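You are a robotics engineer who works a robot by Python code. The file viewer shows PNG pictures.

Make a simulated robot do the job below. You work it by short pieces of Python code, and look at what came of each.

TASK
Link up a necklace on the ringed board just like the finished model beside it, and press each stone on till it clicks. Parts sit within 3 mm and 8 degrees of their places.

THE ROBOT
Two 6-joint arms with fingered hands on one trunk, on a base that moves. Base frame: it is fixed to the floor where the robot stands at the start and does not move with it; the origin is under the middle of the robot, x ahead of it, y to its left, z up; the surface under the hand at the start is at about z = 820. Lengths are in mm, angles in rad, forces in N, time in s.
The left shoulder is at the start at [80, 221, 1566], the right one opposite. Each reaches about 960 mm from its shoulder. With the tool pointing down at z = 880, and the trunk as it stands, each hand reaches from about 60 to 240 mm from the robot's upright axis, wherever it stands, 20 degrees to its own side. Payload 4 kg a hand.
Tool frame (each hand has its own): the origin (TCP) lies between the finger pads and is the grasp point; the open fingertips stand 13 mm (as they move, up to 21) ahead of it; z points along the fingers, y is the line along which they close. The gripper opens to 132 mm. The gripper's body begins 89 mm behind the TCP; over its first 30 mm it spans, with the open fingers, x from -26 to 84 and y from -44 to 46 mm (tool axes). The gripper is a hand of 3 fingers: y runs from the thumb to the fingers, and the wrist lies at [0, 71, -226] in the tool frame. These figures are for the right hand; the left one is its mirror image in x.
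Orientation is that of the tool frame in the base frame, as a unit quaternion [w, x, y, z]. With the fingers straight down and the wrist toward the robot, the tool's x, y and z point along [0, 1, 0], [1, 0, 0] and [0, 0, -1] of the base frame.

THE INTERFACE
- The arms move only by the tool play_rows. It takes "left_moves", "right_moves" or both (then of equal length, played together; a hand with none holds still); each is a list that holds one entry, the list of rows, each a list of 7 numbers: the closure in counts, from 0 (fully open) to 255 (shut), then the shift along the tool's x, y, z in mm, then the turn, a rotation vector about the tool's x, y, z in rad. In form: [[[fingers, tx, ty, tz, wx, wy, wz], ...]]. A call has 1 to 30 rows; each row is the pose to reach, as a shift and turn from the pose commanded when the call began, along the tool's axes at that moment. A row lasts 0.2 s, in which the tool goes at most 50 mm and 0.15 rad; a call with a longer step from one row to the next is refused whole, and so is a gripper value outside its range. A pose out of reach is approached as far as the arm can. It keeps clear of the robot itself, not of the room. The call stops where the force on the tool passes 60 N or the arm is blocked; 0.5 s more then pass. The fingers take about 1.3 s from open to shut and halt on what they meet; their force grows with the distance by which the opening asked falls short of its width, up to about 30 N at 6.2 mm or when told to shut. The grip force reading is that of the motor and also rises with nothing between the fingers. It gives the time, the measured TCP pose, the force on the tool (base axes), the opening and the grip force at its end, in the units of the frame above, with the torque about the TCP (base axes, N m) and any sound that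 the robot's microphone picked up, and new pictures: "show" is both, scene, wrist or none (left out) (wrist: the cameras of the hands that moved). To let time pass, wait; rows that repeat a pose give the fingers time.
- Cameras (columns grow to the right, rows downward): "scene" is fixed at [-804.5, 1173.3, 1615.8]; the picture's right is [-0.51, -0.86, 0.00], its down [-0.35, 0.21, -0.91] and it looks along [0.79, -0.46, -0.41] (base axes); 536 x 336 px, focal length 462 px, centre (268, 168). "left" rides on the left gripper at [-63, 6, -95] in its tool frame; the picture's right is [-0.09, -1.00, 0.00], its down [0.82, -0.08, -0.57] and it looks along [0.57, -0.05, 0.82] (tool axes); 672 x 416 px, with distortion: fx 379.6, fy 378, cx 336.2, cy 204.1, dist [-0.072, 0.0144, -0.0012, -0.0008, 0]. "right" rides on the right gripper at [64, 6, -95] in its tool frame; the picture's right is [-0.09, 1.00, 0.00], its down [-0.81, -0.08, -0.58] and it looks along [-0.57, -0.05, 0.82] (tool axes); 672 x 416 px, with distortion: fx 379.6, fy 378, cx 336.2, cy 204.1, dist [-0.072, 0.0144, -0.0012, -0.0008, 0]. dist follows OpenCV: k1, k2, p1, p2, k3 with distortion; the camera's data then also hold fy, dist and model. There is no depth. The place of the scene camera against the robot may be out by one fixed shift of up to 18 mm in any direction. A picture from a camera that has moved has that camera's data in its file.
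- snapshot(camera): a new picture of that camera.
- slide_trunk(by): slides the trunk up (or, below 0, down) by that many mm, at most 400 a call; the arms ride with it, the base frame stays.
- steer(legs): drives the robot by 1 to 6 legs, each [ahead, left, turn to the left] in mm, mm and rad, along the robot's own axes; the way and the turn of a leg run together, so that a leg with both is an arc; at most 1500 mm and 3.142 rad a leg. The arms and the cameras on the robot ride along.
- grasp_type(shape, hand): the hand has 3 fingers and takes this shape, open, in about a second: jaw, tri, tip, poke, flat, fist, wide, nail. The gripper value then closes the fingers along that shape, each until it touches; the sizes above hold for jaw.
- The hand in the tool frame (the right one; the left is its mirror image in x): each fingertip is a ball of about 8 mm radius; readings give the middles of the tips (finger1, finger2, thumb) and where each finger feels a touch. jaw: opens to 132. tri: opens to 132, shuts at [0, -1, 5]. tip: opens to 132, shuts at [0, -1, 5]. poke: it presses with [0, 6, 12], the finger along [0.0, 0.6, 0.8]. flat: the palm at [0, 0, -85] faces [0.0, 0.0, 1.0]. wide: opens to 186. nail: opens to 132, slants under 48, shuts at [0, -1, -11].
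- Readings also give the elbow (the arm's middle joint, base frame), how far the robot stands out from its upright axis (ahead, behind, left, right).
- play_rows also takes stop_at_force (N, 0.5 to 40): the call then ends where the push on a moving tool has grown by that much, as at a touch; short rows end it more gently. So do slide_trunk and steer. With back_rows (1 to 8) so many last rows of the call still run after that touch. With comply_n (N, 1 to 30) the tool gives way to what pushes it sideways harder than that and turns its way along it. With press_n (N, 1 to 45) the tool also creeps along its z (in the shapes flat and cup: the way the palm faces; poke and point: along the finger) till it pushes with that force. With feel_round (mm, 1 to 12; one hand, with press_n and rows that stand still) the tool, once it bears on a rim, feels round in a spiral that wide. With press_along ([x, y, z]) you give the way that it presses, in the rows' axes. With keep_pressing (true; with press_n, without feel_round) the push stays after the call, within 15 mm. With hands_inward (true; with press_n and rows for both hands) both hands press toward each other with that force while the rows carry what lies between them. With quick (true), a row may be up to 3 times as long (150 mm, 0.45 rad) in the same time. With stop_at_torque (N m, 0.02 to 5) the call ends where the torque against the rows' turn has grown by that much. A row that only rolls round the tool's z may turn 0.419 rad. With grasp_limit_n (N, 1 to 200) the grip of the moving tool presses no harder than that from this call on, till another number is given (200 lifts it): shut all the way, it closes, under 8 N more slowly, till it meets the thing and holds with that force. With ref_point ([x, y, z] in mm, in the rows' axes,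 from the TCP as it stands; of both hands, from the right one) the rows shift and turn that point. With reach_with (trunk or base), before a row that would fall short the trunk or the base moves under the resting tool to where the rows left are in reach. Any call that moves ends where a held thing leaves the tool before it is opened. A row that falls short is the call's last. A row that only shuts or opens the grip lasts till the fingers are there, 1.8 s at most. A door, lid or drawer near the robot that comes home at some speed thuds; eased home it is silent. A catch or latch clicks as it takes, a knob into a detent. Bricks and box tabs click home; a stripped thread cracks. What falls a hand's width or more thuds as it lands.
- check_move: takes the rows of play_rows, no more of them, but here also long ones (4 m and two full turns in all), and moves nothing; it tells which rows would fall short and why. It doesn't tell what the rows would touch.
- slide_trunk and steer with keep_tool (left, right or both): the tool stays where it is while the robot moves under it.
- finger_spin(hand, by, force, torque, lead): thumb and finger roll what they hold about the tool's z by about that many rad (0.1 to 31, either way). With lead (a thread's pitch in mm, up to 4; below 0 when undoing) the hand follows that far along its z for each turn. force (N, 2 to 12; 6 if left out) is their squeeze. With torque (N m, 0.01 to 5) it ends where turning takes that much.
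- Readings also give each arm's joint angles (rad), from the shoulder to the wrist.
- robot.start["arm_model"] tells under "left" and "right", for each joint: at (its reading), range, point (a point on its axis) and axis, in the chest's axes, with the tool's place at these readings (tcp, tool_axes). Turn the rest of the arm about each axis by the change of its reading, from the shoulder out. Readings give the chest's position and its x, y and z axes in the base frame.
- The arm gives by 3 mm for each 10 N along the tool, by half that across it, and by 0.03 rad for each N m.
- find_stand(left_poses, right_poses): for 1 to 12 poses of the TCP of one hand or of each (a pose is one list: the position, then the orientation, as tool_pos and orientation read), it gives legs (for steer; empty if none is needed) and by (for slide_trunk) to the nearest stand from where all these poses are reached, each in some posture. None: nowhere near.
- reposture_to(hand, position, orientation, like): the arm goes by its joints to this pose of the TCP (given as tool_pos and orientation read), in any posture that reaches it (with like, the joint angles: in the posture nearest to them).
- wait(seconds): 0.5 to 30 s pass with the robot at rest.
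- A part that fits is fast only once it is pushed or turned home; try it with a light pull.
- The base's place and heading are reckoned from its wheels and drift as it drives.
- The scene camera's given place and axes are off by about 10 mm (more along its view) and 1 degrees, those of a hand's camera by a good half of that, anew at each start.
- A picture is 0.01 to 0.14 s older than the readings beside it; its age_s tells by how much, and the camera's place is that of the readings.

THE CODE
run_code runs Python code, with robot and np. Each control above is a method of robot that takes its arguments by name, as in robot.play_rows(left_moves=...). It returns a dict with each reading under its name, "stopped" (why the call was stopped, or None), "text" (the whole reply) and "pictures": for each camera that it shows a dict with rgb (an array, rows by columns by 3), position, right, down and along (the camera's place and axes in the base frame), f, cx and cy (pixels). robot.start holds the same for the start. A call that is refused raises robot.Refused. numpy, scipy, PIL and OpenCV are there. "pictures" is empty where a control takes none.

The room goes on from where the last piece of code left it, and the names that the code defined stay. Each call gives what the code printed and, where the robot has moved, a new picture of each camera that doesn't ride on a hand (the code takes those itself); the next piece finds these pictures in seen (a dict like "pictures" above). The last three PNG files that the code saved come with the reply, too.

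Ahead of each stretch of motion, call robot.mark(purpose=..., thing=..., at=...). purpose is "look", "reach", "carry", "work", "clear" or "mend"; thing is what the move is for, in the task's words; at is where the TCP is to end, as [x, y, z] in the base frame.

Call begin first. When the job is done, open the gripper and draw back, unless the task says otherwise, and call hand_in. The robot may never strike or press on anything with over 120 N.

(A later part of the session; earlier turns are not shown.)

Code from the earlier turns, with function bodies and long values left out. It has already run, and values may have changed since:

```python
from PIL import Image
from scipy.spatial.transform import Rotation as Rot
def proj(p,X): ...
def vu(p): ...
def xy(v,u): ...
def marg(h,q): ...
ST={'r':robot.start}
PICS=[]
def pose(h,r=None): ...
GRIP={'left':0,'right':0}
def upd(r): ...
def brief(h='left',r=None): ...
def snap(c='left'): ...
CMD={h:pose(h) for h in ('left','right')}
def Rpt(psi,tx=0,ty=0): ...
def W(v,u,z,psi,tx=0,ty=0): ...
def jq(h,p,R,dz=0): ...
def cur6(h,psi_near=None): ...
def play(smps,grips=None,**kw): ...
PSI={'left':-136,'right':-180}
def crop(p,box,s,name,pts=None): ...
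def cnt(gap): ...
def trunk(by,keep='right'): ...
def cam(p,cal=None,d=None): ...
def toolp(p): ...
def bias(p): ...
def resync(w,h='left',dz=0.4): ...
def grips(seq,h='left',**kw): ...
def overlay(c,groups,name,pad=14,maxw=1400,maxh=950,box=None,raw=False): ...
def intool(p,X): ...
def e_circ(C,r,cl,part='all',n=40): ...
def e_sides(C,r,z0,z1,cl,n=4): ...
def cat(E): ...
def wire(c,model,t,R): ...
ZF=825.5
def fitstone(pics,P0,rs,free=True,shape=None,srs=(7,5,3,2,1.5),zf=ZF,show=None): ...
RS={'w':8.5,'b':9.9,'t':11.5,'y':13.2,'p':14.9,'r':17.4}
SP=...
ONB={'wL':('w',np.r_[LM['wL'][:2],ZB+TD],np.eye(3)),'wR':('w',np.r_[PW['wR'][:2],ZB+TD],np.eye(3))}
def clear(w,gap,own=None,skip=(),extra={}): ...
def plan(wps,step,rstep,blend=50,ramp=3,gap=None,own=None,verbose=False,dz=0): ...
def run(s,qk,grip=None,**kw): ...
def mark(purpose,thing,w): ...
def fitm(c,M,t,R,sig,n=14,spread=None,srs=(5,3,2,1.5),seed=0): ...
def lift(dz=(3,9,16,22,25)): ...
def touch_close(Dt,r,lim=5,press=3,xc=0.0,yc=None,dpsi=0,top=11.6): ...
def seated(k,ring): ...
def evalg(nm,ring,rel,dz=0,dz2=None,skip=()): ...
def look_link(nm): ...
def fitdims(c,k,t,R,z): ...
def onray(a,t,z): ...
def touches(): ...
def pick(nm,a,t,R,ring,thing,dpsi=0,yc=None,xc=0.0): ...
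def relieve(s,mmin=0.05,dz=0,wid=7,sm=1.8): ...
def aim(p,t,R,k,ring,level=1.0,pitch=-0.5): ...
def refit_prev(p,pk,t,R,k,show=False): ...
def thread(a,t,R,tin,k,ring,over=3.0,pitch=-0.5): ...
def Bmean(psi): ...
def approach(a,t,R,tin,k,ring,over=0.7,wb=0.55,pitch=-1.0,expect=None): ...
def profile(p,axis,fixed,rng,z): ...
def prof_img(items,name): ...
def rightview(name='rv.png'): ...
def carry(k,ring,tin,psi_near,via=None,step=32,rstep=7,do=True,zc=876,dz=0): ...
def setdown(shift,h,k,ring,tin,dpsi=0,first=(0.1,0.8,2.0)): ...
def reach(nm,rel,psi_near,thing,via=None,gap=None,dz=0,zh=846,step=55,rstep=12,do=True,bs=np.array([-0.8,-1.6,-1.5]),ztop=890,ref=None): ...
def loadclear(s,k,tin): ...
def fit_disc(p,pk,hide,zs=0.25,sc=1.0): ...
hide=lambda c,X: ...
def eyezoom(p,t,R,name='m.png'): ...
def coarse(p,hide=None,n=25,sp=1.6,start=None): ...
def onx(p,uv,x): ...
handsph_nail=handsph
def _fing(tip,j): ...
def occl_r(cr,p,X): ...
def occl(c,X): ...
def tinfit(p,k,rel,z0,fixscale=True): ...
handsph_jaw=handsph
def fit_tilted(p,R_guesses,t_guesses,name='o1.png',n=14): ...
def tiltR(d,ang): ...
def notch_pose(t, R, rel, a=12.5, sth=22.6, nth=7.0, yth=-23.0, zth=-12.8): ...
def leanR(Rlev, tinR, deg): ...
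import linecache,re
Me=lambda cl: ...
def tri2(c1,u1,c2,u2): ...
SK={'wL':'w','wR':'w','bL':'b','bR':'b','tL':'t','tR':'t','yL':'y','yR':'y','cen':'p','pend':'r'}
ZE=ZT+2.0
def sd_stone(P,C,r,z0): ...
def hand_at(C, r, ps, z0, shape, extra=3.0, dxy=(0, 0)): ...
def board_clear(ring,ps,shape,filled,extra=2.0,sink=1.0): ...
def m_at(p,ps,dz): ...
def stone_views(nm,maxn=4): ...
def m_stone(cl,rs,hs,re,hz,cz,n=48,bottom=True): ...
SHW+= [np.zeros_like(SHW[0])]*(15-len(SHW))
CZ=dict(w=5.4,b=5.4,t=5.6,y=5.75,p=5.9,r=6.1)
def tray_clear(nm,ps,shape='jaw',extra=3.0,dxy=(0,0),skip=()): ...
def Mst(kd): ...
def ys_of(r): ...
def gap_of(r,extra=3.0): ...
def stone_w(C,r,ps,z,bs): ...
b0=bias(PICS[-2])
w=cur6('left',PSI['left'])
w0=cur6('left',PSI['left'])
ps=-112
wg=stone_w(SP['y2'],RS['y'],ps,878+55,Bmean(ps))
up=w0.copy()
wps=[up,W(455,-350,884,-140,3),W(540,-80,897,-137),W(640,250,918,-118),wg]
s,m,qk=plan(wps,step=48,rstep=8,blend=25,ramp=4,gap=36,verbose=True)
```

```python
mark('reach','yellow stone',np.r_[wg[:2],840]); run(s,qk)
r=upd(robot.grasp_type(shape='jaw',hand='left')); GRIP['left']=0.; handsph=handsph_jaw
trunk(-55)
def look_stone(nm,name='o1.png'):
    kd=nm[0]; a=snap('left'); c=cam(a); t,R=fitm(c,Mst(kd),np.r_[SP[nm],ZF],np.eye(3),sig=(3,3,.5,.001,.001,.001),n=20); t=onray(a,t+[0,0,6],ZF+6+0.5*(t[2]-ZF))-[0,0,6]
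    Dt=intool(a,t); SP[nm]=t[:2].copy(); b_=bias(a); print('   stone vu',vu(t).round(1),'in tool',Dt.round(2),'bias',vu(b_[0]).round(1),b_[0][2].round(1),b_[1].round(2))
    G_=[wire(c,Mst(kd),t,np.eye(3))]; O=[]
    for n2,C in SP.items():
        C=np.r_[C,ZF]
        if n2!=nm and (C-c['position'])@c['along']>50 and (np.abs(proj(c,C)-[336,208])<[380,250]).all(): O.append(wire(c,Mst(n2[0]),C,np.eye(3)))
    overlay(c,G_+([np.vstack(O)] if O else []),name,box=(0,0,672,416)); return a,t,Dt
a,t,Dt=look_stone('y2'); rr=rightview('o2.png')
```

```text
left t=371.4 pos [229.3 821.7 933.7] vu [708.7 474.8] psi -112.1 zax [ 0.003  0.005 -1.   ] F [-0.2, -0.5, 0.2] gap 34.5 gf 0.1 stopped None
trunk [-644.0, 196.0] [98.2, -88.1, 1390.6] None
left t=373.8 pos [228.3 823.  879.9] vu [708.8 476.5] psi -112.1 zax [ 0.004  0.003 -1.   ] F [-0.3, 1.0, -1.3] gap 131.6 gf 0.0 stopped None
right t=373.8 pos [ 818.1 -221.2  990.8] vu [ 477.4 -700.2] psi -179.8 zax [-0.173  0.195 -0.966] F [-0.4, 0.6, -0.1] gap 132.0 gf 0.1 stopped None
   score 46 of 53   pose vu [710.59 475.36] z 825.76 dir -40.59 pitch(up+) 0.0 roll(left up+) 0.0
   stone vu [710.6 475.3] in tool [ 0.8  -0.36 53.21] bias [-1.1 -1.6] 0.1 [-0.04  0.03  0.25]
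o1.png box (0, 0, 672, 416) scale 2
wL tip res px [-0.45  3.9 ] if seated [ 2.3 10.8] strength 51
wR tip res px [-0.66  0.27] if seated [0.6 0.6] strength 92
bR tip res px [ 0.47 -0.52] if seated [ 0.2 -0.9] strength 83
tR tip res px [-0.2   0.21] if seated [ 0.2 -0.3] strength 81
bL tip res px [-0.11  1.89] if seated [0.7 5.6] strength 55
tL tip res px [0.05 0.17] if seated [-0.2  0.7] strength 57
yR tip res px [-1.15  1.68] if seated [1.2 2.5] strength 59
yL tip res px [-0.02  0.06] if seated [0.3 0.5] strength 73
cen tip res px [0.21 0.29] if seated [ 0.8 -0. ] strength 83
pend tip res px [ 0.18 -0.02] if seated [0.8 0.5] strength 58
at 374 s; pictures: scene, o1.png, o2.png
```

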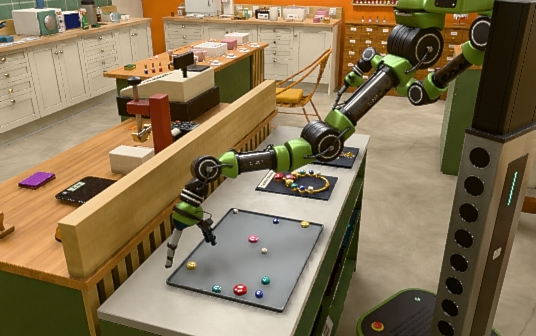

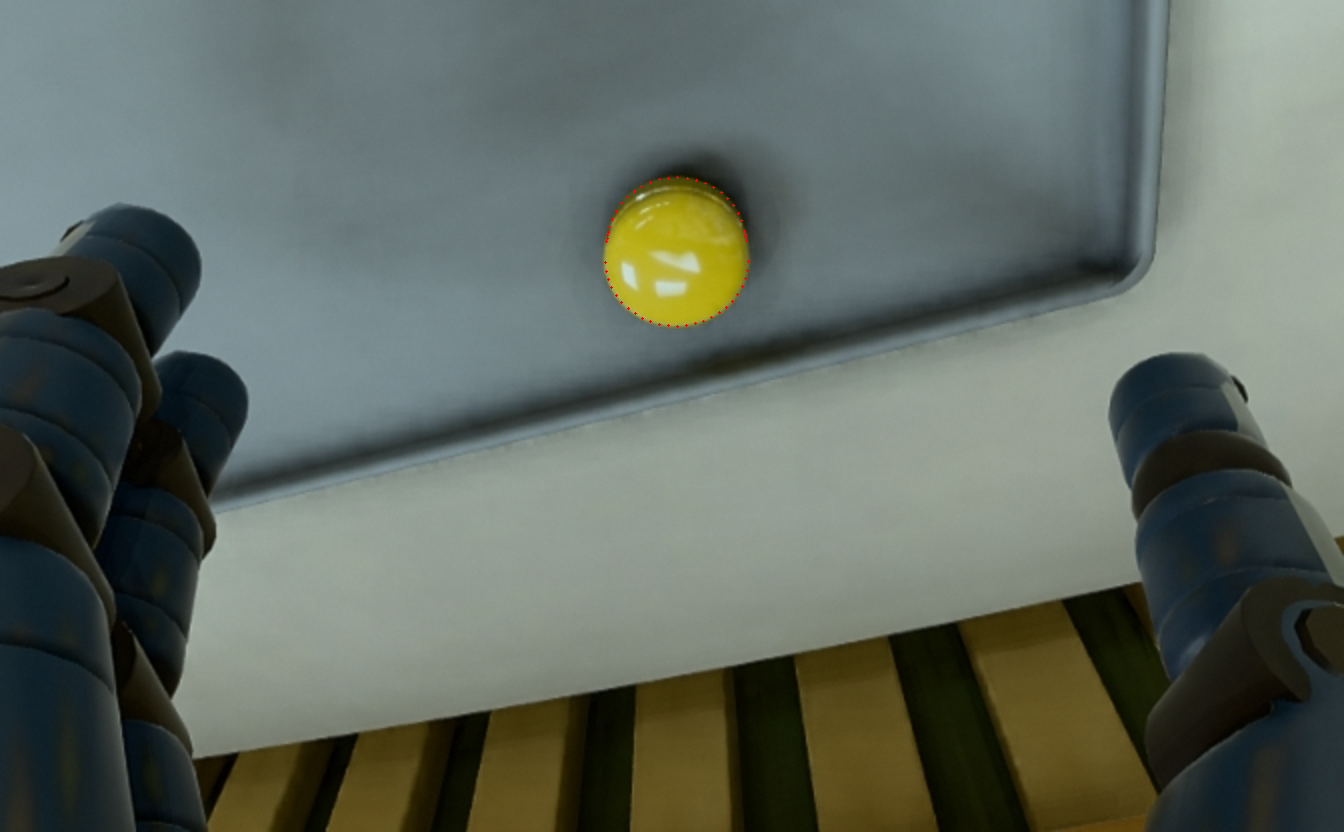

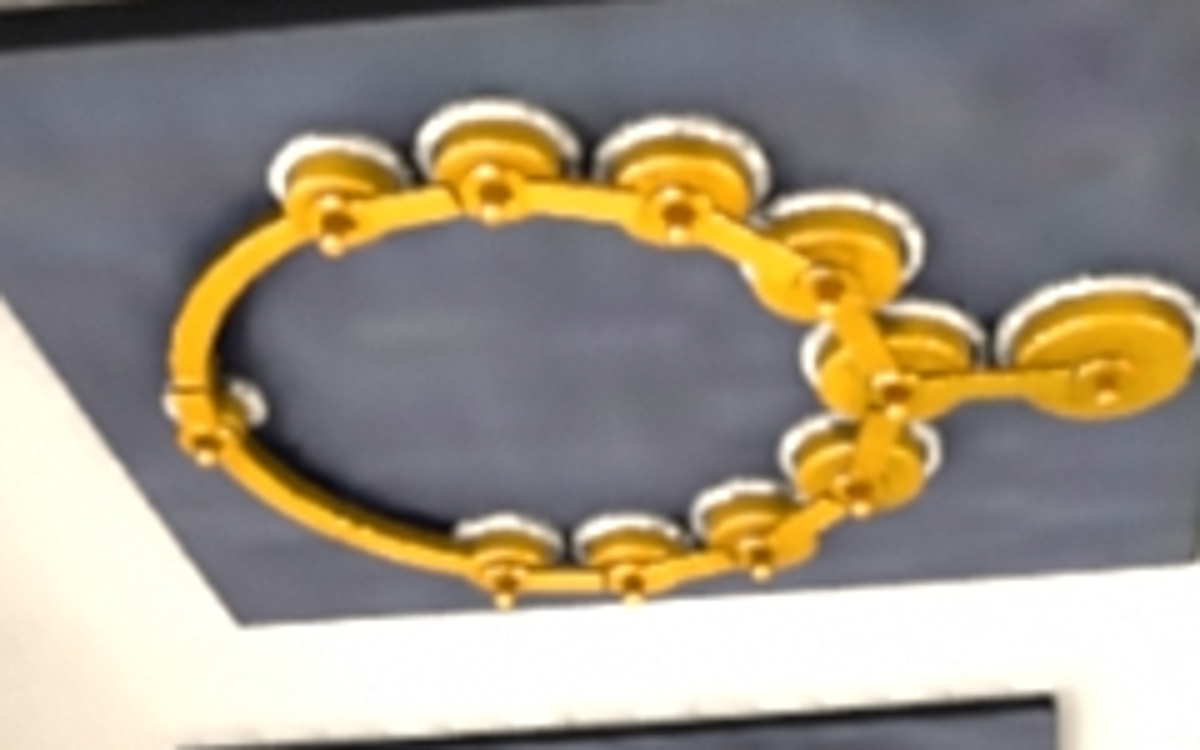

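```python
def grab(nm,a,Dt,gap=None,lim=5,dxy=(0,0),dpsi=0,tx=-0.8):
    kd=nm[0]; r_=RS[kd]; w1=cur6('left',PSI['left']); w1[:2]+=(CMD['left'][1]@np.array([Dt[0]-dxy[0],Dt[1]-ys_of(r_)-dxy[1],0]))[:2]; w1[3]+=dpsi; w1[4]=tx
    drop=Dt[2]-14.3; g1=cnt(gap or gap_of(r_)); g0=GRIP['left']
    pre=[d for d in np.arange(drop-5,0.5,-5)[::-1]]; dd=np.r_[pre,drop-2.2,drop-0.6+1.1*np.arange(6)]
    if abs(g1-g0)>30: dd=np.r_[0.5,dd]
    s=np.array([w1]*len(dd)); s[:,2]-=dd; zb=pose('left')[0][2]-CMD['left'][0][2]
    gs=np.full(len(dd),g1 if abs(g1-g0)>4 else g0)
    if abs(g1-g0)>30: gs=np.interp(np.arange(len(dd)),[-1,3],[g0,g1])
    play({'left':s},{'left':gs},stop_at_force=3.0,grasp_limit_n=20); PSI['left']=w1[3]; resync(w1,dz=-zb-0.3); brief(); keep=CMD['left']
    r=grips([GRIP['left']]+[255]*3,grasp_limit_n=lim,press_n=3); brief(); print(r['left_fingertips']); CMD['left']=(keep[0]+[0,0,-1.2],keep[1])
    return (np.array([dxy[0],ys_of(r_)+dxy[1],14.2]),toolp(a)[1].T@Rot.from_rotvec([0,0,np.radians(-dpsi)]).as_matrix())
def st_inhand(kd,tin,n=14,sig=(1.2,1.2,.5,.04,.04,.04),name='o1.png'):
    p=snap('left'); tp,tR=toolp(p); c=cam(p); t,R=fitm(c,Mst(kd),tp+tR@tin[0],tR@tin[1],sig=sig,n=n); o=(intool(p,t),tR.T@R)
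    print('   in tool',o[0].round(2),'axis in tool (deg)',np.degrees(o[1][:2,2]).round(1),'px',proj(c,t+R@[0,0,7]).round(1))
    if name: overlay(c,[wire(c,Mst(kd),t,R)],name,pad=35,raw=True,maxh=600)
    return p,o
tin=grab('y2',a,Dt); a2,tin=st_inhand('y',tin)
```

```text
left t=377.1 pos [230.5 822.9 839.9] vu [710.4 475. ] psi -112.1 zax [ 0.008 -0.009 -1.   ] F [0.1, -0.8, 1.2] gap 27.6 gf 0.1 stopped stopped in row 14 (left hand): the force on the tool changed by as much as was asked; the commanded pose now lies on the row's line, as far along as the tool got
   >> left_touch: [-, -, [-1.4, -24.9, 14.1]]
left t=378.7 pos [228.4 824.6 840.5] vu [709.9 477.6] psi -112.1 zax [ 0.008 -0.009 -1.   ] F [-0.5, -0.6, 2.1] gap 19.3 gf 4.6 stopped None
   >> left_touch: [[-6.6, 12.1, 7.2], [8.8, 12.7, 7.0], [0.2, -13.3, 7.7]]
[[-11.8, 16.2, 5.2], [12.7, 18.3, 4.0], [0.4, -18.9, 4.2]]
   score 30 of 52   pose vu [710.18 476.57] z 826.14 dir -40.57 pitch(up+) 0.5 roll(left up+) -0.1
   in tool [ 0.03  0.37 13.97] axis in tool (deg) [-0.2  0.4] px [335.9 183. ]
o1.png box (254, 95, 417, 258) scale 3
at 379 s; pictures: scene, o1.png
```

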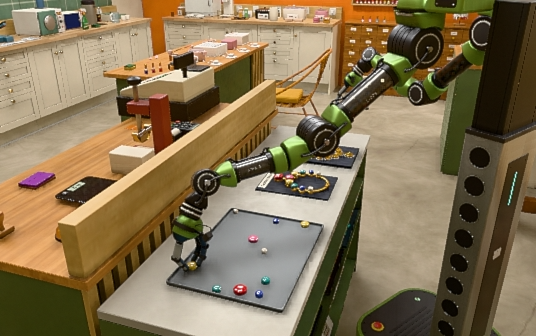

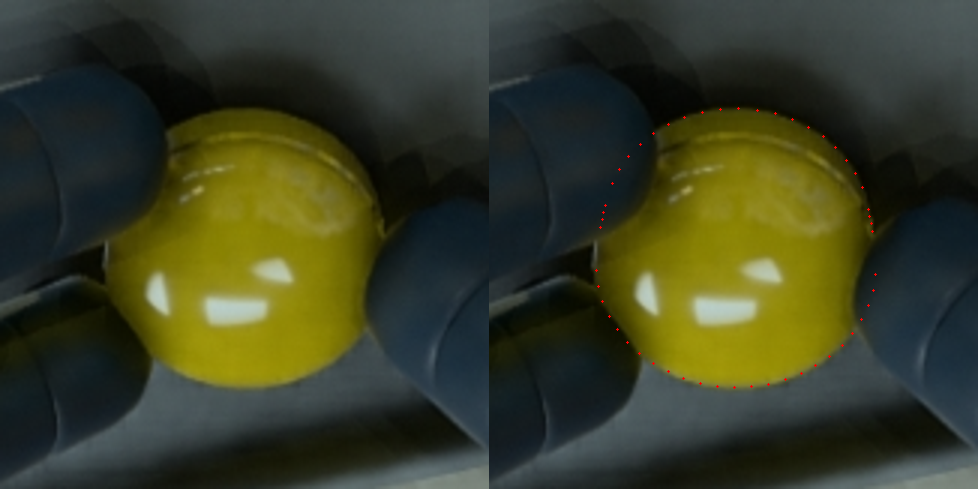

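```python
mark('carry','yellow stone',np.r_[ONB['yL'][1][:2],862]); lift((2.5,6,9,9)); print(ST['r']['left_fingertips'])
a3,tin=st_inhand('y',tin)
```

```text
left t=380.2 pos [229.4 824.5 848.9] vu [710.6 476.9] psi -112.1 zax [ 0.008 -0.011 -1.   ] F [-0.2, 0.4, 1.1] gap 7.9 gf 0.0 stopped stopped in row 4 (left hand): the held thing left the tool; the commanded pose is now the measured one
   >> left_touch: [-, [6.9, 10.1, 14.7], [-0.3, -10.1, 11.9]]
[[-12.1, 10.1, 5.7], [12.8, 11.2, 5.0], [-0.1, -12.4, 4.4]]
   score 9 of 52   pose vu [708.47 477.84] z 834.98 dir -40.60 pitch(up+) 1.6 roll(left up+) -0.0
   in tool [-2.51 -0.33 14.09] axis in tool (deg) [-1.3  0.2] px [339.2 175.1]
o1.png box (257, 87, 421, 251) scale 3
at 380 s; pictures: scene, o1.png
```

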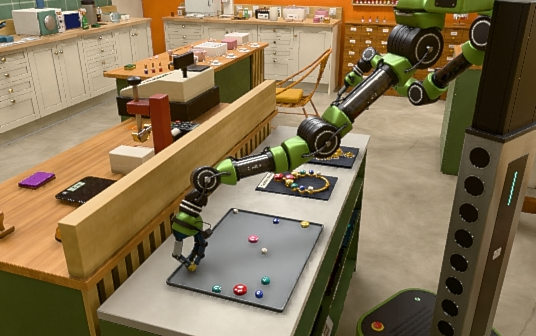

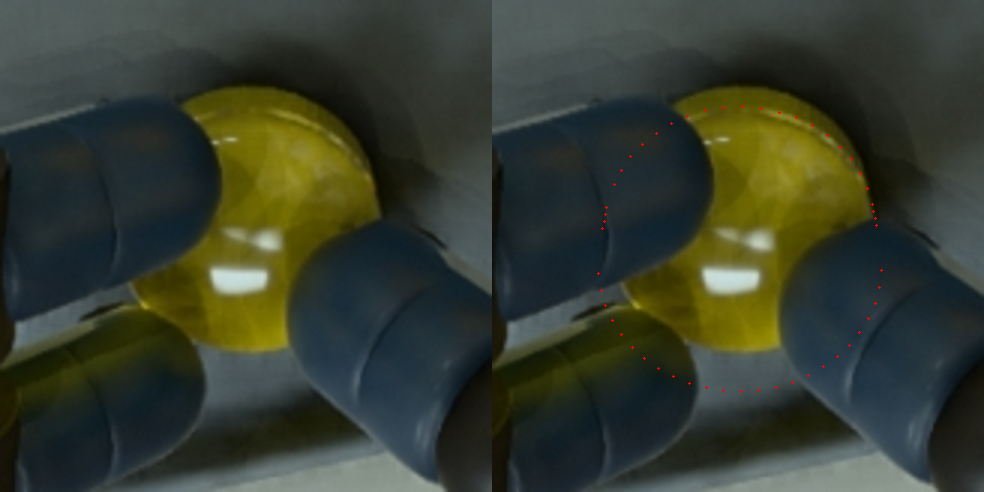

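```python
def touchpts(r=None):
    l=[l for l in (r or ST['r'])['text'].split('\n') if l.startswith('left_touch')]
    if not l: return [None]*3
    return [None if x is None else np.array(x) for x in eval(re.sub(r'(?<=[\[ ])-(?=[,\]])','None',l[0].split(':',1)[1].strip()))]
c=cam(a3); tp,tR=toolp(a3); t,R=fitm(c,Mst('y'),np.r_[SP['y2'],ZF],np.eye(3),sig=(2,2,.3,.001,.001,.001),n=24); Dt=intool(a3,t); print(Dt)
for x in touchpts():
    if x is not None: d=(tp+tR@x-t); print('touch radial %.1f height %.1f'%(np.hypot(*d[:2]),d[2]))
for x in a3['tips']: d=(tp+tR@x-t); print('ball radial %.1f height %.1f'%(np.hypot(*d[:2]),d[2]))
overlay(c,[wire(c,Mst('y'),t,R)],'o1.png',pad=70,raw=True,maxw=1600)
print(robot.start.keys()); print({kk:(vv if len(str(vv))<300 else '...') for kk,vv in robot.start.items() if kk not in ('pictures','text')})
# close views of the nails in earlier pictures
ims=[crop(PICS[178],(250,130,420,260),5,None),crop(a3,(250,110,420,240),5,None)]; Image.fromarray(np.hstack(ims)).save('o2.png')
```

```text
score 20 of 52   pose vu [710.25 477.51] z 825.54 dir -40.59 pitch(up+) 0.0 roll(left up+) 0.0
[-0.77743404 -0.80315858 23.52967888]
touch radial 13.2 height 9.0
touch radial 9.4 height 11.5
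ball radial 15.6 height 17.9
ball radial 17.9 height 18.7
ball radial 11.8 height 19.0
o1.png box (226, 45, 453, 273) scale 3
dict_keys(['stopped', 'text', 'clock', 'left_tool_pos', 'left_orientation', 'left_force', 'left_moment', 'left_finger_gap', 'left_grasp_force', 'left_shape', 'left_fingertips', 'left_joint angles', 'left_elbow', 'right_tool_pos', 'right_orientation', 'right_force', 'right_moment', 'right_finger_gap', 'right_grasp_force', 'right_shape', 'right_fingertips', 'right_joint angles', 'right_elbow', 'trunk travel left (down, up)', 'robot x, y, heading', 'stands out', 'chest position', 'chest axes', 'pictures', 'arm_model'])
{'stopped': None, 'clock': 0.0, 'left_tool_pos': [728.3, 220.9, 1035.0], 'left_orientation': [0.174, 0.685, 0.685, 0.175], 'left_force': [-1.0, 0.2, 0.0], 'left_moment': [0.0, 0.0, -0.02], 'left_finger_gap': 131.9, 'left_grasp_force': 0.1, 'left_shape': 'jaw', 'left_fingertips': [[-11.8, 73.9, 4.0], [11.4, 73.5, 4.5], [0.1, -75.6, 4.8]], 'left_joint angles': [0.0, 0.641, 0.0, 0.988, 0.0, -1.824, 0.0], 'left_elbow': [334.4, 219.5, 1284.6], 'right_tool_pos': [566.6, 33.6, 985.7], 'right_orientation': [-0.001, 0.707, 0.708, -0.001], 'right_force': [0.5, 0.2, -0.7], 'right_moment': [-0.01, 0.03, -0.01], 'right_finger_gap': 132.0, 'right_grasp_force': 0.0, 'right_shape': 'jaw', 'right_fingertips': [[11.6, 74.0, 5.8], [-12.0, 74.1, 4.9], [0.2, -75.0, 3.8]], 'right_joint angles': [-0.429, 0.733, 0.0, 0.658, 0.3, -2.021, 0.473], 'right_elbow': [335.3, -104.8, 1313.0], 'trunk travel left (down, up)': [-819.0, 21.0], 'robot x, y, heading': [0.1, 1.1, -0.004], 'stands out': [807.0, 290.0, 294.0, 315.0], 'chest position': [5.3, 2.6, 1566.1], 'chest axes': [[1.0, 0.0, -0.0035], [0.0, 1.0, -0.0007], [0.0035, 0.0007, 1.0]], 'arm_model': '...'}
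at 380 s; pictures: o1.png, o2.png
```

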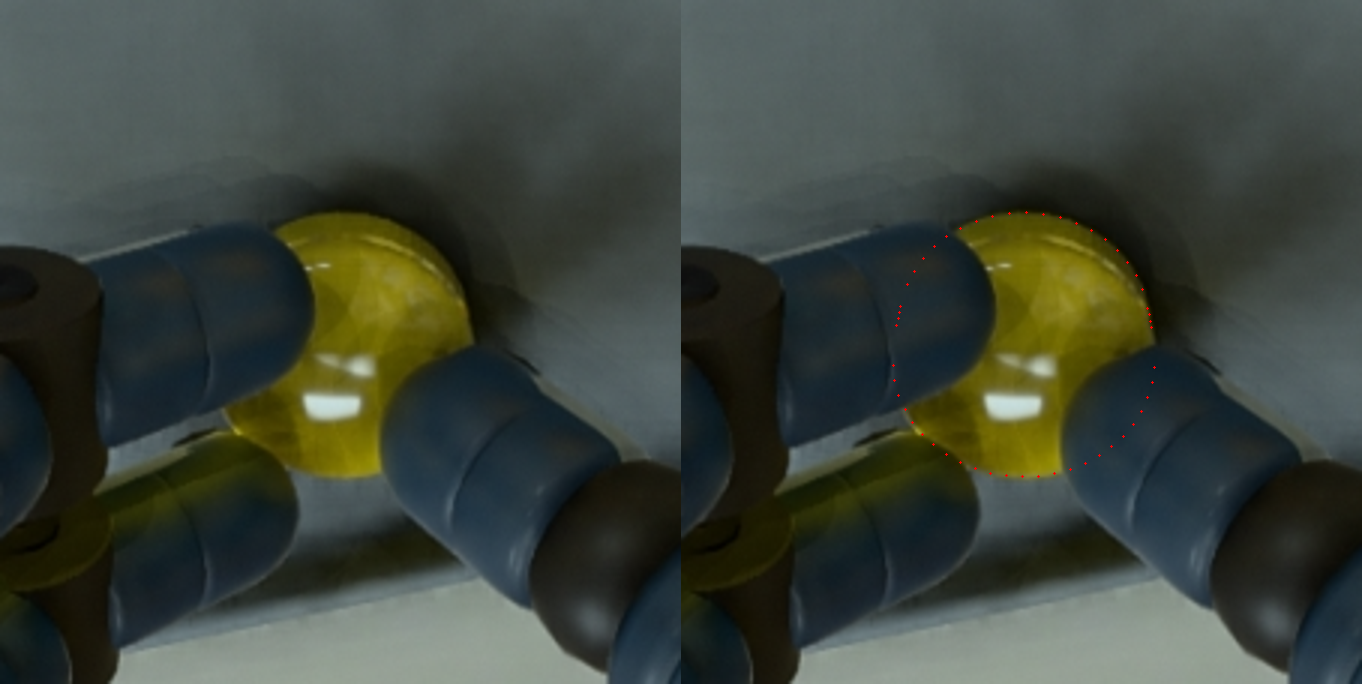

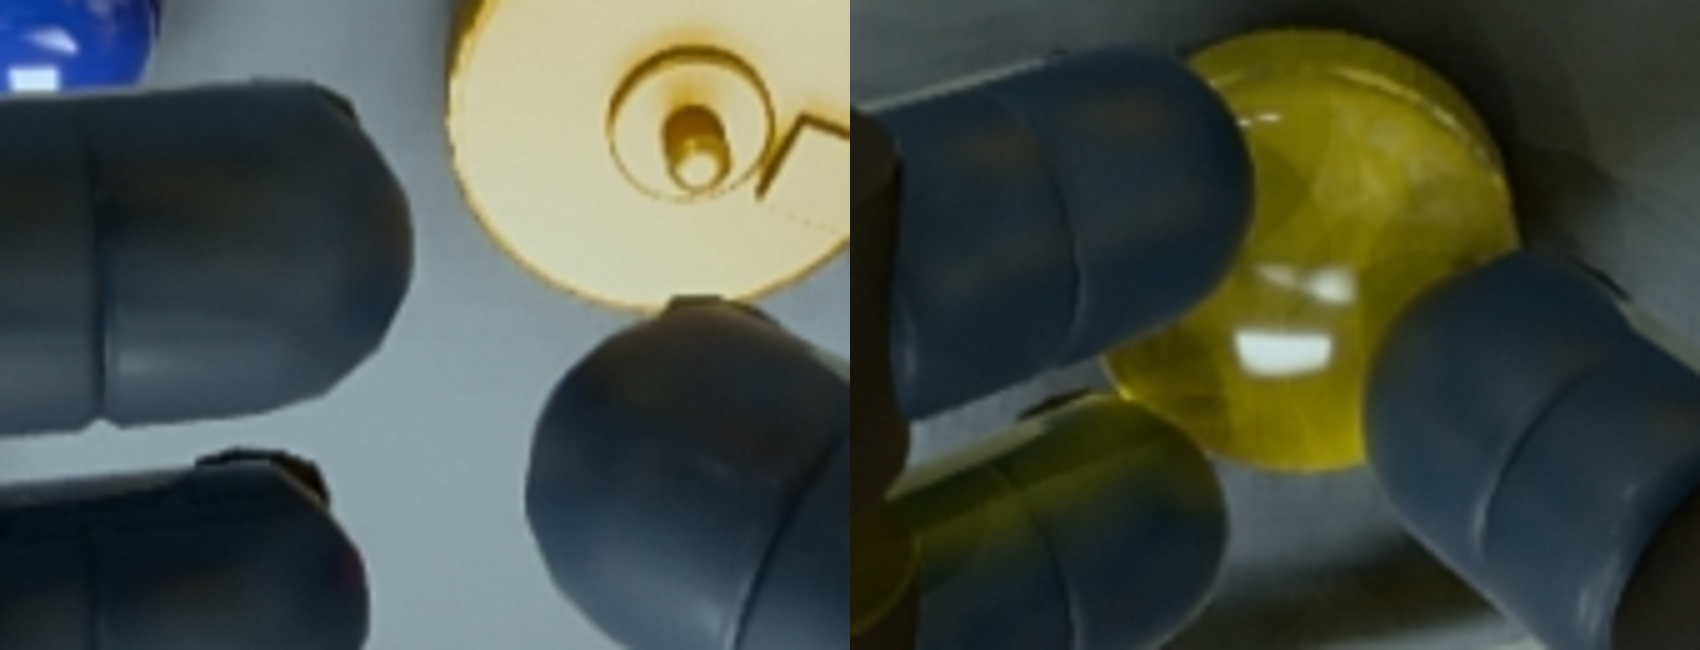

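```python
def ell_dist(rad,h,kd):
    an=np.linspace(-1.2,np.pi/2,400); return np.hypot(rad-(RS[kd]-0.1)*np.cos(an),h-8.25-CZ[kd]*np.sin(an)).min()
def tgrip(kd,hn=7.0,Ht=10.3):
    # leaning nail grip: thumb pad at the bulge, finger nail corners at height hn
    r_=RS[kd]-0.1; rt=[x for x in np.arange(r_+4,r_+9,.02) if ell_dist(x,Ht,kd)>=6.95][0]; a=12.
    for it in range(8):
        sl=np.radians(62-a); inb=8*np.sin(sl)-5*np.cos(sl); dep=8*np.cos(sl)+5*np.sin(sl); rn=r_*np.sqrt(1-((8.25-hn)/CZ[kd])**2)-0.2
        yf=np.sqrt(rn**2-6.7**2)+inb; Hf=hn+dep; L=np.hypot(yf+rt,Hf-Ht); a=np.degrees(np.arctan2(Hf-Ht,yf+rt)+np.arcsin(1.6/L))
    span=np.sqrt(L*L-1.6**2); ca,sa=np.cos(np.radians(a)),np.sin(np.radians(a))
    # stone's bottom centre in the tool frame (thumb centre at y=-span/2-0.5, z=-12.7)
    ys=-span/2-0.5+rt*ca-Ht*sa; zs=-12.7+rt*sa+Ht*ca
    return dict(a=a,span=span,gap=span-15.9,ys=ys,zs=zs,free=ell_dist(np.hypot(12,yf),Hf,kd)-8,line=np.degrees(np.arctan2(8.25+(Ht-8.25)*0.25-hn,r_+np.sqrt(rn**2-6.7**2))))
for kd in RS:
    for hn in (6.4,7.0): print(kd,hn,{kk:round(float(x),1) for kk,x in tgrip(kd,hn).items()})
def t_pose(C,z0,kd,ps,g=None):
    g=g or tgrip(kd); R=Rpt(ps,-g['a']); return np.r_[np.r_[C[:2],z0]-R@[0,g['ys'],g['zs']],ps,-g['a'],0]
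def m_w(w,dz,h=0):
    q=jq('left',w[:3]+[0,0,h],Rpt(*w[3:]),dz); return -9 if q is None else marg('left',q)
for dz in (0,-40,-70):
  print('dz',dz)
  for nm in SP:
    o=[]
    for ps in (-45,-60,-75,-90,-105,-120,-150,-165,180,165,150,135):
        w=t_pose(SP[nm],ZF,nm[0],ps); m=min(m_w(w,dz),m_w(w,dz,35))
        if m>0.05: o.append('%d:%.2f'%(ps,m))
    print('  ',nm,' '.join(o))
  print('  ',' | '.join('%s %d: %.2f/%.2f'%(ring,ps,m_w(t_pose(ONB[ring][1],ZE,SK[ring],ps),dz),m_w(t_pose(ONB[ring][1],ZE,SK[ring],ps),dz,35)) for ring,ps in (('yL',-195),('cen',-180),('cen',75),('tR',-145),('tR',60),('yR',-155),('yR',30),('pend',-150),('pend',95),('tL',100),('bL',95),('bR',90),('wL',70),('wR',80))))
```

```text
w 6.4 {'a': 17.8, 'span': 22.4, 'gap': 6.5, 'ys': -0.1, 'zs': 1.8, 'free': -0.4, 'line': 10.3}
w 7.0 {'a': 19.1, 'span': 22.8, 'gap': 6.9, 'ys': -0.7, 'zs': 2.1, 'free': 0.1, 'line': 7.4}
b 6.4 {'a': 14.9, 'span': 26.2, 'gap': 10.3, 'ys': 0.0, 'zs': 1.6, 'free': -0.4, 'line': 8.1}
b 7.0 {'a': 16.1, 'span': 26.6, 'gap': 10.7, 'ys': -0.5, 'zs': 1.9, 'free': 0.2, 'line': 5.9}
t 6.4 {'a': 12.8, 'span': 30.2, 'gap': 14.3, 'ys': 0.1, 'zs': 1.4, 'free': -0.4, 'line': 6.7}
t 7.0 {'a': 13.9, 'span': 30.5, 'gap': 14.6, 'ys': -0.3, 'zs': 1.7, 'free': 0.2, 'line': 4.9}
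y 6.4 {'a': 11.2, 'span': 34.1, 'gap': 18.2, 'ys': 0.2, 'zs': 1.3, 'free': -0.5, 'line': 5.6}
y 7.0 {'a': 12.1, 'span': 34.5, 'gap': 18.6, 'ys': -0.2, 'zs': 1.6, 'free': 0.1, 'line': 4.1}
p 6.4 {'a': 10.0, 'span': 37.8, 'gap': 21.9, 'ys': 0.3, 'zs': 1.2, 'free': -0.5, 'line': 4.9}
p 7.0 {'a': 10.8, 'span': 38.2, 'gap': 22.3, 'ys': -0.1, 'zs': 1.5, 'free': 0.1, 'line': 3.6}
r 6.4 {'a': 8.6, 'span': 43.2, 'gap': 27.3, 'ys': 0.4, 'zs': 1.1, 'free': -0.6, 'line': 4.1}
r 7.0 {'a': 9.4, 'span': 43.6, 'gap': 27.7, 'ys': 0.0, 'zs': 1.4, 'free': 0.1, 'line': 3.0}
dz 0
   w1 -45:0.06 -60:0.15 -75:0.25 -90:0.34 -105:0.43 -120:0.44 -150:0.12 180:0.11 165:0.37 150:0.44 135:0.43
   w2 -45:0.16 -60:0.26 -75:0.34 -90:0.41 -105:0.37 -120:0.13 -150:0.09 -165:0.33 180:0.42 165:0.35 150:0.27 135:0.18
   b1 -60:0.06 -75:0.17 -90:0.27 -105:0.36 -120:0.43 180:0.24 165:0.42 150:0.35 135:0.26
   b2 -45:0.25 -60:0.25 -75:0.25 -90:0.25 -105:0.12 -150:0.24 -165:0.23 180:0.23 165:0.23 150:0.23 135:0.23
   t1 -45:0.33 -60:0.32 -75:0.32 -90:0.32 -105:0.18 -150:0.29 -165:0.28 180:0.28 165:0.27 150:0.27 135:0.16
   t2 
   y1 -60:0.08 -75:0.20 -90:0.31 -105:0.42 -120:0.42 -165:0.09 180:0.35 165:0.44 150:0.34 135:0.23
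   y2 
   p -45:0.09 -60:0.21 -75:0.33 -90:0.44 -105:0.53 -120:0.31 -165:0.22 180:0.48 165:0.47 150:0.37 135:0.26
   r -45:0.20 -60:0.24 -75:0.27 -90:0.29 -105:0.24 -150:0.29 -165:0.28 180:0.25 165:0.22 150:0.18 135:0.14
   yL -195: 0.55/0.50 | cen -180: 0.48/0.43 | cen 75: 0.49/0.52 | tR -145: 0.22/0.28 | tR 60: 0.25/0.31 | yR -155: 0.35/0.31 | yR 30: 0.35/0.27 | pend -150: 0.23/0.14 | pend 95: 0.27/0.25 | tL 100: 0.36/0.34 | bL 95: 0.50/0.47 | bR 90: 0.11/0.20 | wL 70: 0.44/0.37 | wR 80: -9.00/0.06
dz -40
   w1 -75:0.15 -90:0.24 -105:0.33 -120:0.40 -150:0.11 180:0.10 165:0.35 150:0.40 135:0.33
   w2 -45:0.06 -60:0.15 -75:0.24 -90:0.31 -105:0.35 -120:0.12 -150:0.08 -165:0.32 180:0.32 165:0.25 150:0.17 135:0.08
   b1 -75:0.07 -90:0.16 -105:0.25 -120:0.32 180:0.22 165:0.31 150:0.24 135:0.16
   b2 -45:0.25 -60:0.25 -75:0.25 -90:0.25 -105:0.11 -150:0.24 -165:0.23 180:0.23 165:0.23 150:0.23 135:0.12
   t1 -45:0.24 -60:0.32 -75:0.32 -90:0.32 -105:0.17 -150:0.29 -165:0.28 180:0.28 165:0.27 150:0.17 135:0.07
   t2 -75:0.05 -90:0.08 -105:0.09 -150:0.09 -165:0.08 180:0.05
   y1 -75:0.09 -90:0.20 -105:0.30 -120:0.38 -165:0.08 180:0.32 165:0.32 150:0.23 135:0.12
   y2 
   p -60:0.12 -75:0.24 -90:0.34 -105:0.43 -120:0.28 -165:0.20 180:0.44 165:0.37 150:0.27 135:0.16
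   r -45:0.28 -60:0.31 -75:0.34 -90:0.35 -105:0.22 -150:0.29 -165:0.28 180:0.27 165:0.27 150:0.26 135:0.22
   yL -195: 0.48/0.40 | cen -180: 0.42/0.34 | cen 75: 0.51/0.42 | tR -145: 0.29/0.23 | tR 60: 0.32/0.36 | yR -155: 0.30/0.21 | yR 30: 0.26/0.18 | pend -150: 0.13/0.06 | pend 95: 0.25/0.23 | tL 100: 0.34/0.32 | bL 95: 0.47/0.39 | bR 90: 0.21/0.27 | wL 70: 0.36/0.27 | wR 80: 0.08/0.17
dz -70
   w1 -75:0.07 -90:0.17 -105:0.25 -120:0.32 -150:0.10 180:0.10 165:0.33 150:0.32 135:0.25
   w2 -60:0.08 -75:0.16 -90:0.23 -105:0.28 -120:0.11 -150:0.07 -165:0.29 180:0.24 165:0.17 150:0.09
   b1 -90:0.08 -105:0.16 -120:0.23 180:0.21 165:0.23 150:0.16 135:0.08
   b2 -45:0.25 -60:0.25 -75:0.25 -90:0.25 -105:0.10 -150:0.24 -165:0.23 180:0.23 165:0.23 150:0.16 135:0.05
   t1 -45:0.17 -60:0.27 -75:0.32 -90:0.32 -105:0.15 -150:0.29 -165:0.28 180:0.28 165:0.21 150:0.11
   t2 -45:0.10 -60:0.13 -75:0.15 -90:0.16 -105:0.17 -150:0.17 -165:0.16 180:0.15 165:0.12 150:0.10 135:0.06
   y1 -90:0.11 -105:0.21 -120:0.28 -165:0.07 180:0.30 165:0.23 150:0.14
   y2 -150:0.05
   p -60:0.05 -75:0.17 -90:0.27 -105:0.35 -120:0.27 -165:0.18 180:0.38 165:0.30 150:0.20 135:0.09
   r -45:0.32 -60:0.36 -75:0.36 -90:0.35 -105:0.20 -150:0.29 -165:0.28 180:0.27 165:0.27 150:0.26 135:0.15
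   yL -195: 0.41/0.32 | cen -180: 0.35/0.27 | cen 75: 0.43/0.35 | tR -145: 0.24/0.16 | tR 60: 0.36/0.39 | yR -155: 0.22/0.15 | yR 30: 0.19/0.11 | pend -150: 0.07/-0.01 | pend 95: 0.23/0.21 | tL 100: 0.32/0.30 | bL 95: 0.40/0.31 | bR 90: 0.26/0.31 | wL 70: 0.29/0.20 | wR 80: 0.16/0.22
at 380 s; pictures: none, as the robot has not moved
```

```python
SP['y2']=t[:2].copy()
for dz in (-90,-100,-110): print(dz,[(ps,round(m_w(t_pose(SP['y2'],ZF,'y',ps),dz),2)) for ps in (-90,-100,-112,-120)])
g=tgrip('y'); wT=t_pose(SP['y2'],ZF,'y',-112,g); print(vu(wT),wT[2:])
assert m_w(wT,-100)>0.1
w0=cur6('left',-112); PSI['left']=w0[3]; mark('mend','yellow stone',wT)
s=np.array([w0]*3); s[:,2]+=[5,14,19]; run(s,False,grip=[cnt(14),cnt(24),cnt(36)],grasp_limit_n=20)
r=upd(robot.grasp_type(shape='nail',hand='left')); GRIP['left']=0.; handsph=handsph_nail
trunk(-100,keep='both')
wh=wT.copy(); wh[2]+=21; wh[:3]-=Bmean(-112); w0=cur6('left',PSI['left']); f=np.array([0.1,0.3,0.55,0.8,0.95,1,1]); s=w0+(wh-w0)*f[:,None]; s[:,2]=w0[2]+(wh[2]-w0[2])*np.array([0,0.03,0.12,0.3,0.6,0.9,1])
run(s,False,grip=np.interp(np.arange(7),[-1,3],[0,cnt(g['gap']+8)]),grasp_limit_n=20); print(ST['r']['left_fingertips'])
a,t,Dt=look_stone('y2')
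```

```text
-90 [(-90, np.float64(0.04)), (-100, np.float64(0.07)), (-112, np.float64(0.09)), (-120, np.float64(0.1))]
-100 [(-90, np.float64(0.08)), (-100, np.float64(0.1)), (-112, np.float64(0.12)), (-120, np.float64(0.13))]
-110 [(-90, np.float64(0.11)), (-100, np.float64(0.12)), (-112, np.float64(0.14)), (-120, np.float64(0.15))]
[710.29546714 477.63190393] [ 827.11042765 -112.          -12.131536      0.        ]
left t=381.3 pos [229.7 824.5 866. ] vu [710.9 476.7] psi -112.1 zax [ 0.006 -0.011 -1.   ] F [-0.4, 1.0, 0.5] gap 35.2 gf 0.0 stopped None
trunk [-544.0, 296.0] [97.6, -88.5, 1291.1] None
left t=384.4 pos [228.2 824.  866.6] vu [709.4 477.3] psi -112.1 zax [ 0.008 -0.011 -1.   ] F [-0.2, 0.3, -0.7] gap 131.1 gf 0.1 stopped None
right t=384.4 pos [ 818.5 -221.2  990.9] vu [ 477.7 -700.5] psi -179.8 zax [-0.173  0.195 -0.966] F [-0.4, -1.1, 0.3] gap 132.0 gf 0.1 stopped None
left t=386.3 pos [227.2 826.4 849. ] vu [710.2 479.8] psi -111.8 zax [ 0.061 -0.196 -0.979] F [-0.6, -0.6, 0.7] gap 29.8 gf 2.6 stopped None
[[-11.6, 22.6, -11.1], [12.1, 22.4, -10.9], [-0.7, -22.7, -12.2]]
   score 46 of 53   pose vu [709.69 478.5 ] z 826.03 dir -40.59 pitch(up+) 0.0 roll(left up+) -0.0
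   stone vu [709.8 478.4] in tool [ 0.42 -3.48 22.69] bias [-1.   0.9] -0.1 [ 0.04  0.28 -0.27]
o1.png box (0, 0, 672, 416) scale 2
at 386 s; pictures: scene, o1.png
```

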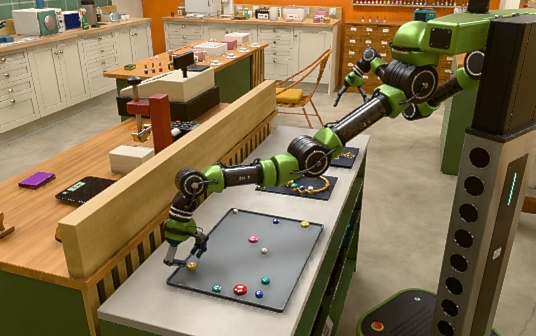

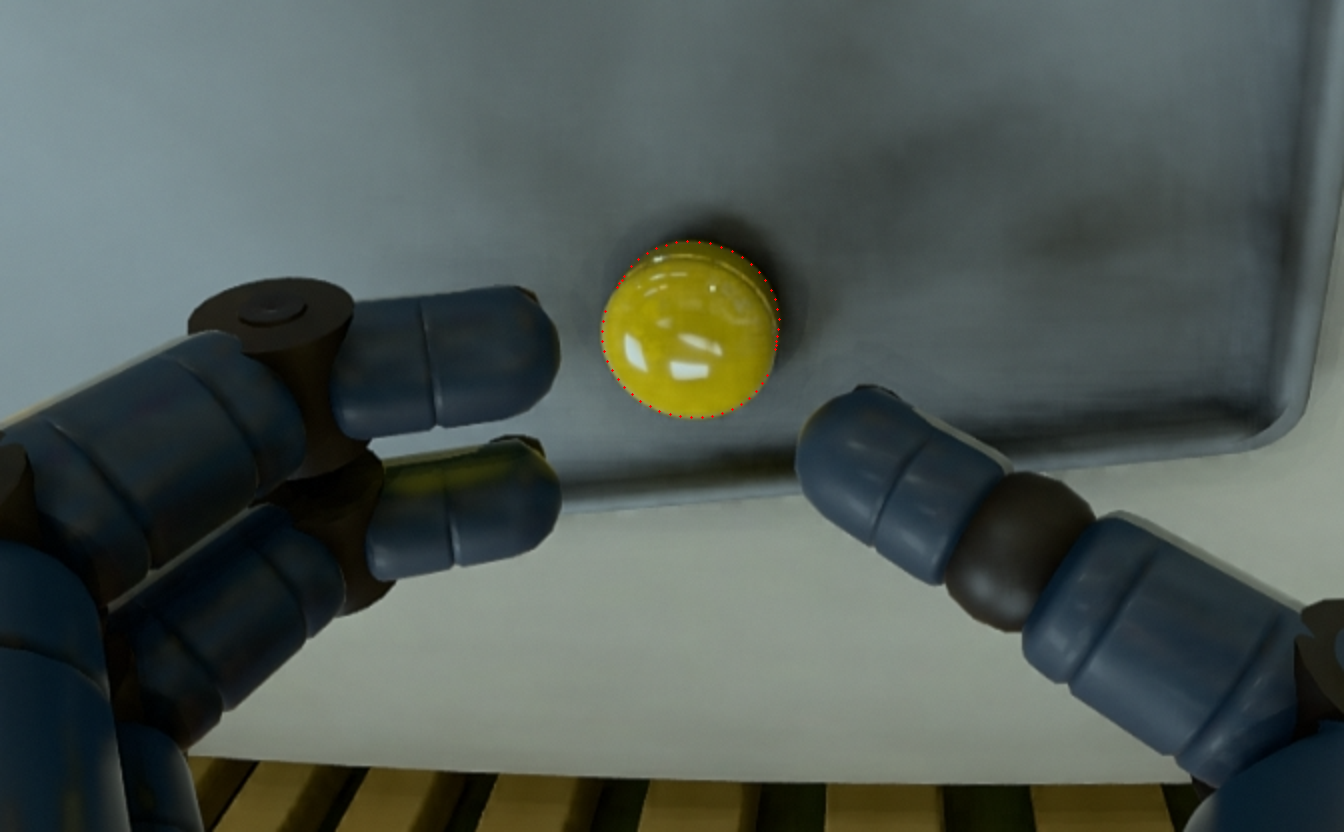

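```python
def t_down(a,t,kd,g,ps=None,dxy=(0,0),extra=4.0):
    tp,tR=toolp(a); w0=cur6('left',PSI['left']); w1=w0.copy(); w1[3]=w0[3] if ps is None else ps; w1[4:]=(-g['a'],0)
    Rt=Rpt(*w1[3:]); pT=t-Rt@[dxy[0],g['ys']+dxy[1],g['zs']]; w1[:2]+=(pT-tp)[:2]
    drop=tp[2]-pT[2]-extra*np.sin(np.radians(g['a'])); dd=np.r_[np.arange(drop-5,0.5,-5)[::-1],drop-2.2,drop-0.6+1.1*np.arange(6)]
    s=np.array([w1]*len(dd)); s[:,2]-=dd; zb=pose('left')[0][2]-w0[2]
    play({'left':s},stop_at_force=3.0); PSI['left']=w1[3]; resync(w1,dz=-zb-0.3); brief()
def t_close(lim,press,n=3,first=True):
    keep=CMD['left']; z0=pose('left')[0][2]; f0=ST['r']['left_force'][2]; al=[float(x) for x in keep[1].T@[0,0,-1.]]
    r=grips(([GRIP['left']] if first else [])+[255]*n,grasp_limit_n=lim,press_n=press,press_along=al); brief(); print(r['left_fingertips'],r.get('left_mean force'))
    CMD['left']=(np.r_[keep[0][:2],pose('left')[0][2]+0.5-0.3*press],keep[1])
def st_touch(p,o):
    # heights and radii of touches and pad middles in the stone's frame
    T=[None if x is None else (x-o[0])@o[1] for x in touchpts()]; B=(p['tips']-o[0])@o[1]
    print('   touch (r,h)',[None if x is None else (round(float(np.hypot(*x[:2])),1),round(float(x[2]),1)) for x in T],'pads',[(round(float(np.hypot(*x[:2])),1),round(float(x[2]),1)) for x in B])
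t_down(a,t,'y',g); t_close(3,3)
tin=(np.array([0,g['ys'],g['zs']]),toolp(a)[1].T); a2,tin=st_inhand('y',tin,sig=(1.2,1.2,.8,.01,.01,.01)); st_touch(a2,tin)
t_close(6,9,first=False); a2,tin=st_inhand('y',tin,sig=(1.2,1.2,.8,.01,.01,.01),name='o2.png'); st_touch(a2,tin)
```

```text
left t=388.7 pos [227.7 825.4 827.8] vu [709.9 478.7] psi -111.9 zax [ 0.06  -0.194 -0.979] F [0.5, -1.0, 0.9] gap 27.3 gf 0.0 stopped stopped in row 9 (left hand): the force on the tool changed by as much as was asked; the commanded pose now lies on the row's line, as far along as the tool got
   >> left_touch: [-, -, [2.3, -21.5, -2.1]]
left t=390.5 pos [228.7 825.1 826.5] vu [710.5 477.8] psi -112.1 zax [ 0.069 -0.2   -0.977] F [0.4, 0.5, 1.4] gap 19.7 gf 3.0 stopped None
   >> left_touch: [[-7.4, 11.8, -2.6], [6.4, 14.0, -4.4], [0.1, -13.0, -6.4]]
[[-11.5, 17.4, -11.2], [12.5, 19.0, -9.3], [-0.1, -18.0, -11.8]] [-0.17, 0.4, 2.07]
   score 29 of 52   pose vu [710.67 477.83] z 825.90 dir -40.69 pitch(up+) 0.5 roll(left up+) -0.2
   in tool [ 0.59 -0.65  0.88] axis in tool (deg) [-0.3 11.8] px [334.2 210.9]
o1.png box (248, 118, 422, 289) scale 3
   touch (r,h) [(14.0, 6.0), (14.5, 8.2), (13.6, 4.6)] pads [(19.4, 15.6), (20.9, 13.9), (19.6, 8.8)]
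left t=391.3 pos [228.  826.  824.9] vu [710.5 478.9] psi -112.1 zax [ 0.068 -0.194 -0.979] F [0.1, 0.7, 6.4] gap 20.2 gf 5.9 stopped None
   >> left_touch: [[-6.8, 11.6, -4.1], [7.2, 12.6, -3.8], [0.3, -12.6, -7.1]]
[[-11.5, 17.4, -11.2], [12.9, 18.4, -11.5], [1.0, -16.8, -14.3]] [0.45, 0.66, 3.91]
   score 27 of 52   pose vu [711.2 478.7] z 824.72 dir -40.69 pitch(up+) 0.5 roll(left up+) 0.2
   in tool [ 1.16 -0.32 -0.23] axis in tool (deg) [-0.3 11.8] px [332.8 215. ]
o2.png box (246, 122, 421, 294) scale 3
   touch (r,h) [(13.4, 6.3), (13.4, 6.1), (13.5, 4.2)] pads [(19.6, 14.5), (19.9, 14.8), (19.0, 10.4)]
at 391 s; pictures: scene, o1.png, o2.png
```

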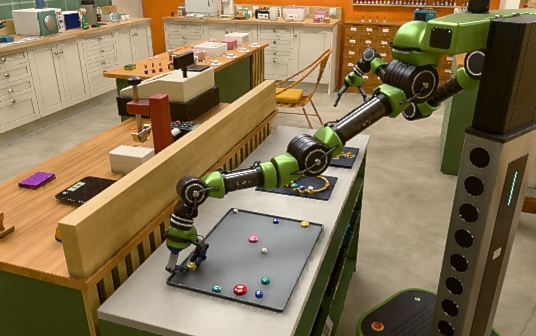

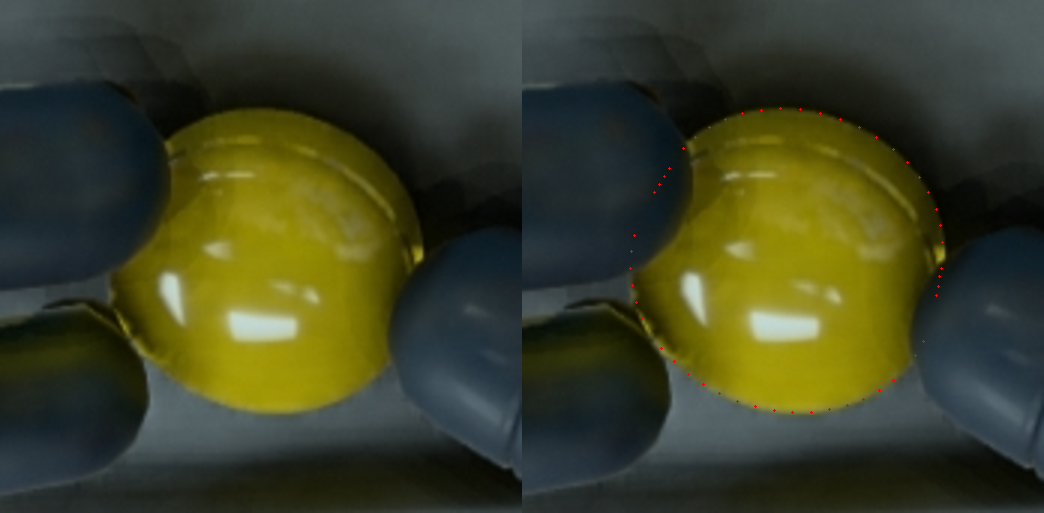

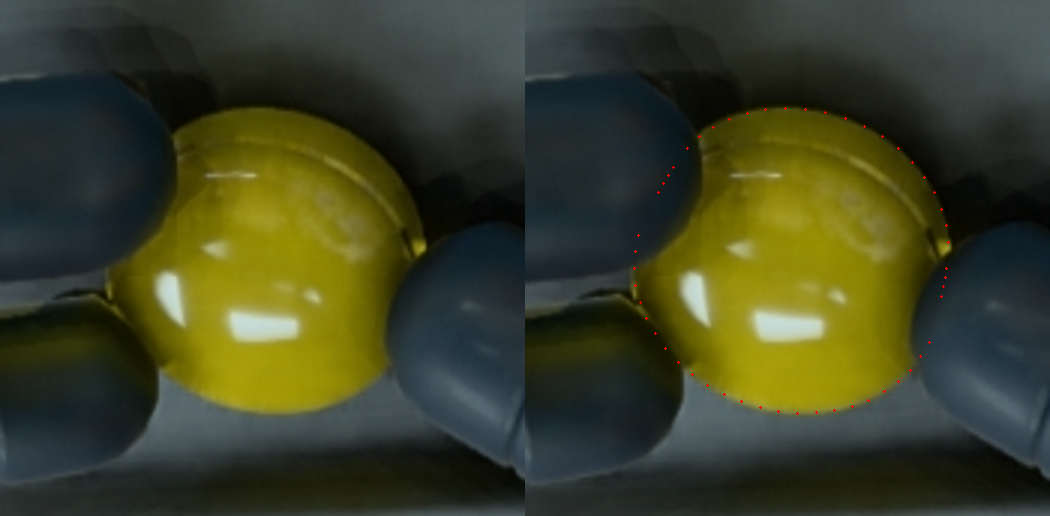

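```python
mark('carry','yellow stone',np.r_[ONB['yL'][1][:2],849]); lift((3,7,11,12)); print(ST['r']['left_fingertips'])
a3,tin=st_inhand('y',tin,sig=(1.2,1.2,.8,.05,.05,.05)); st_touch(a3,tin); print(bias(a3))
```

```text
left t=392.5 pos [226.6 824.8 834.7] vu [708.7 478.9] psi -112.1 zax [ 0.069 -0.2   -0.977] F [0.5, -0.3, -0.2] gap 18.6 gf 3.8 stopped None
   >> left_touch: [[-7.3, 12.0, -3.7], [7.0, 11.6, -4.2], [0.2, -12.2, -8.5]]
[[-12.2, 16.2, -11.0], [12.3, 17.4, -11.4], [0.0, -18.8, -12.3]]
   score 28 of 53   pose vu [709.12 478.7 ] z 834.09 dir -40.65 pitch(up+) 1.9 roll(left up+) -1.1
   in tool [ 0.57 -1.08 -0.07] axis in tool (deg) [-1.5 10.5] px [336.5 212.8]
o1.png box (250, 120, 424, 292) scale 3
   touch (r,h) [(14.4, 6.2), (13.4, 6.2), (12.5, 6.3)] pads [(19.5, 14.2), (20.1, 14.2), (19.7, 8.8)]
(array([-2.16907734, -1.51327915, -0.45192864]), array([-0.06939632, -0.04420071,  0.03726456]))
at 392 s; pictures: scene, o1.png
```

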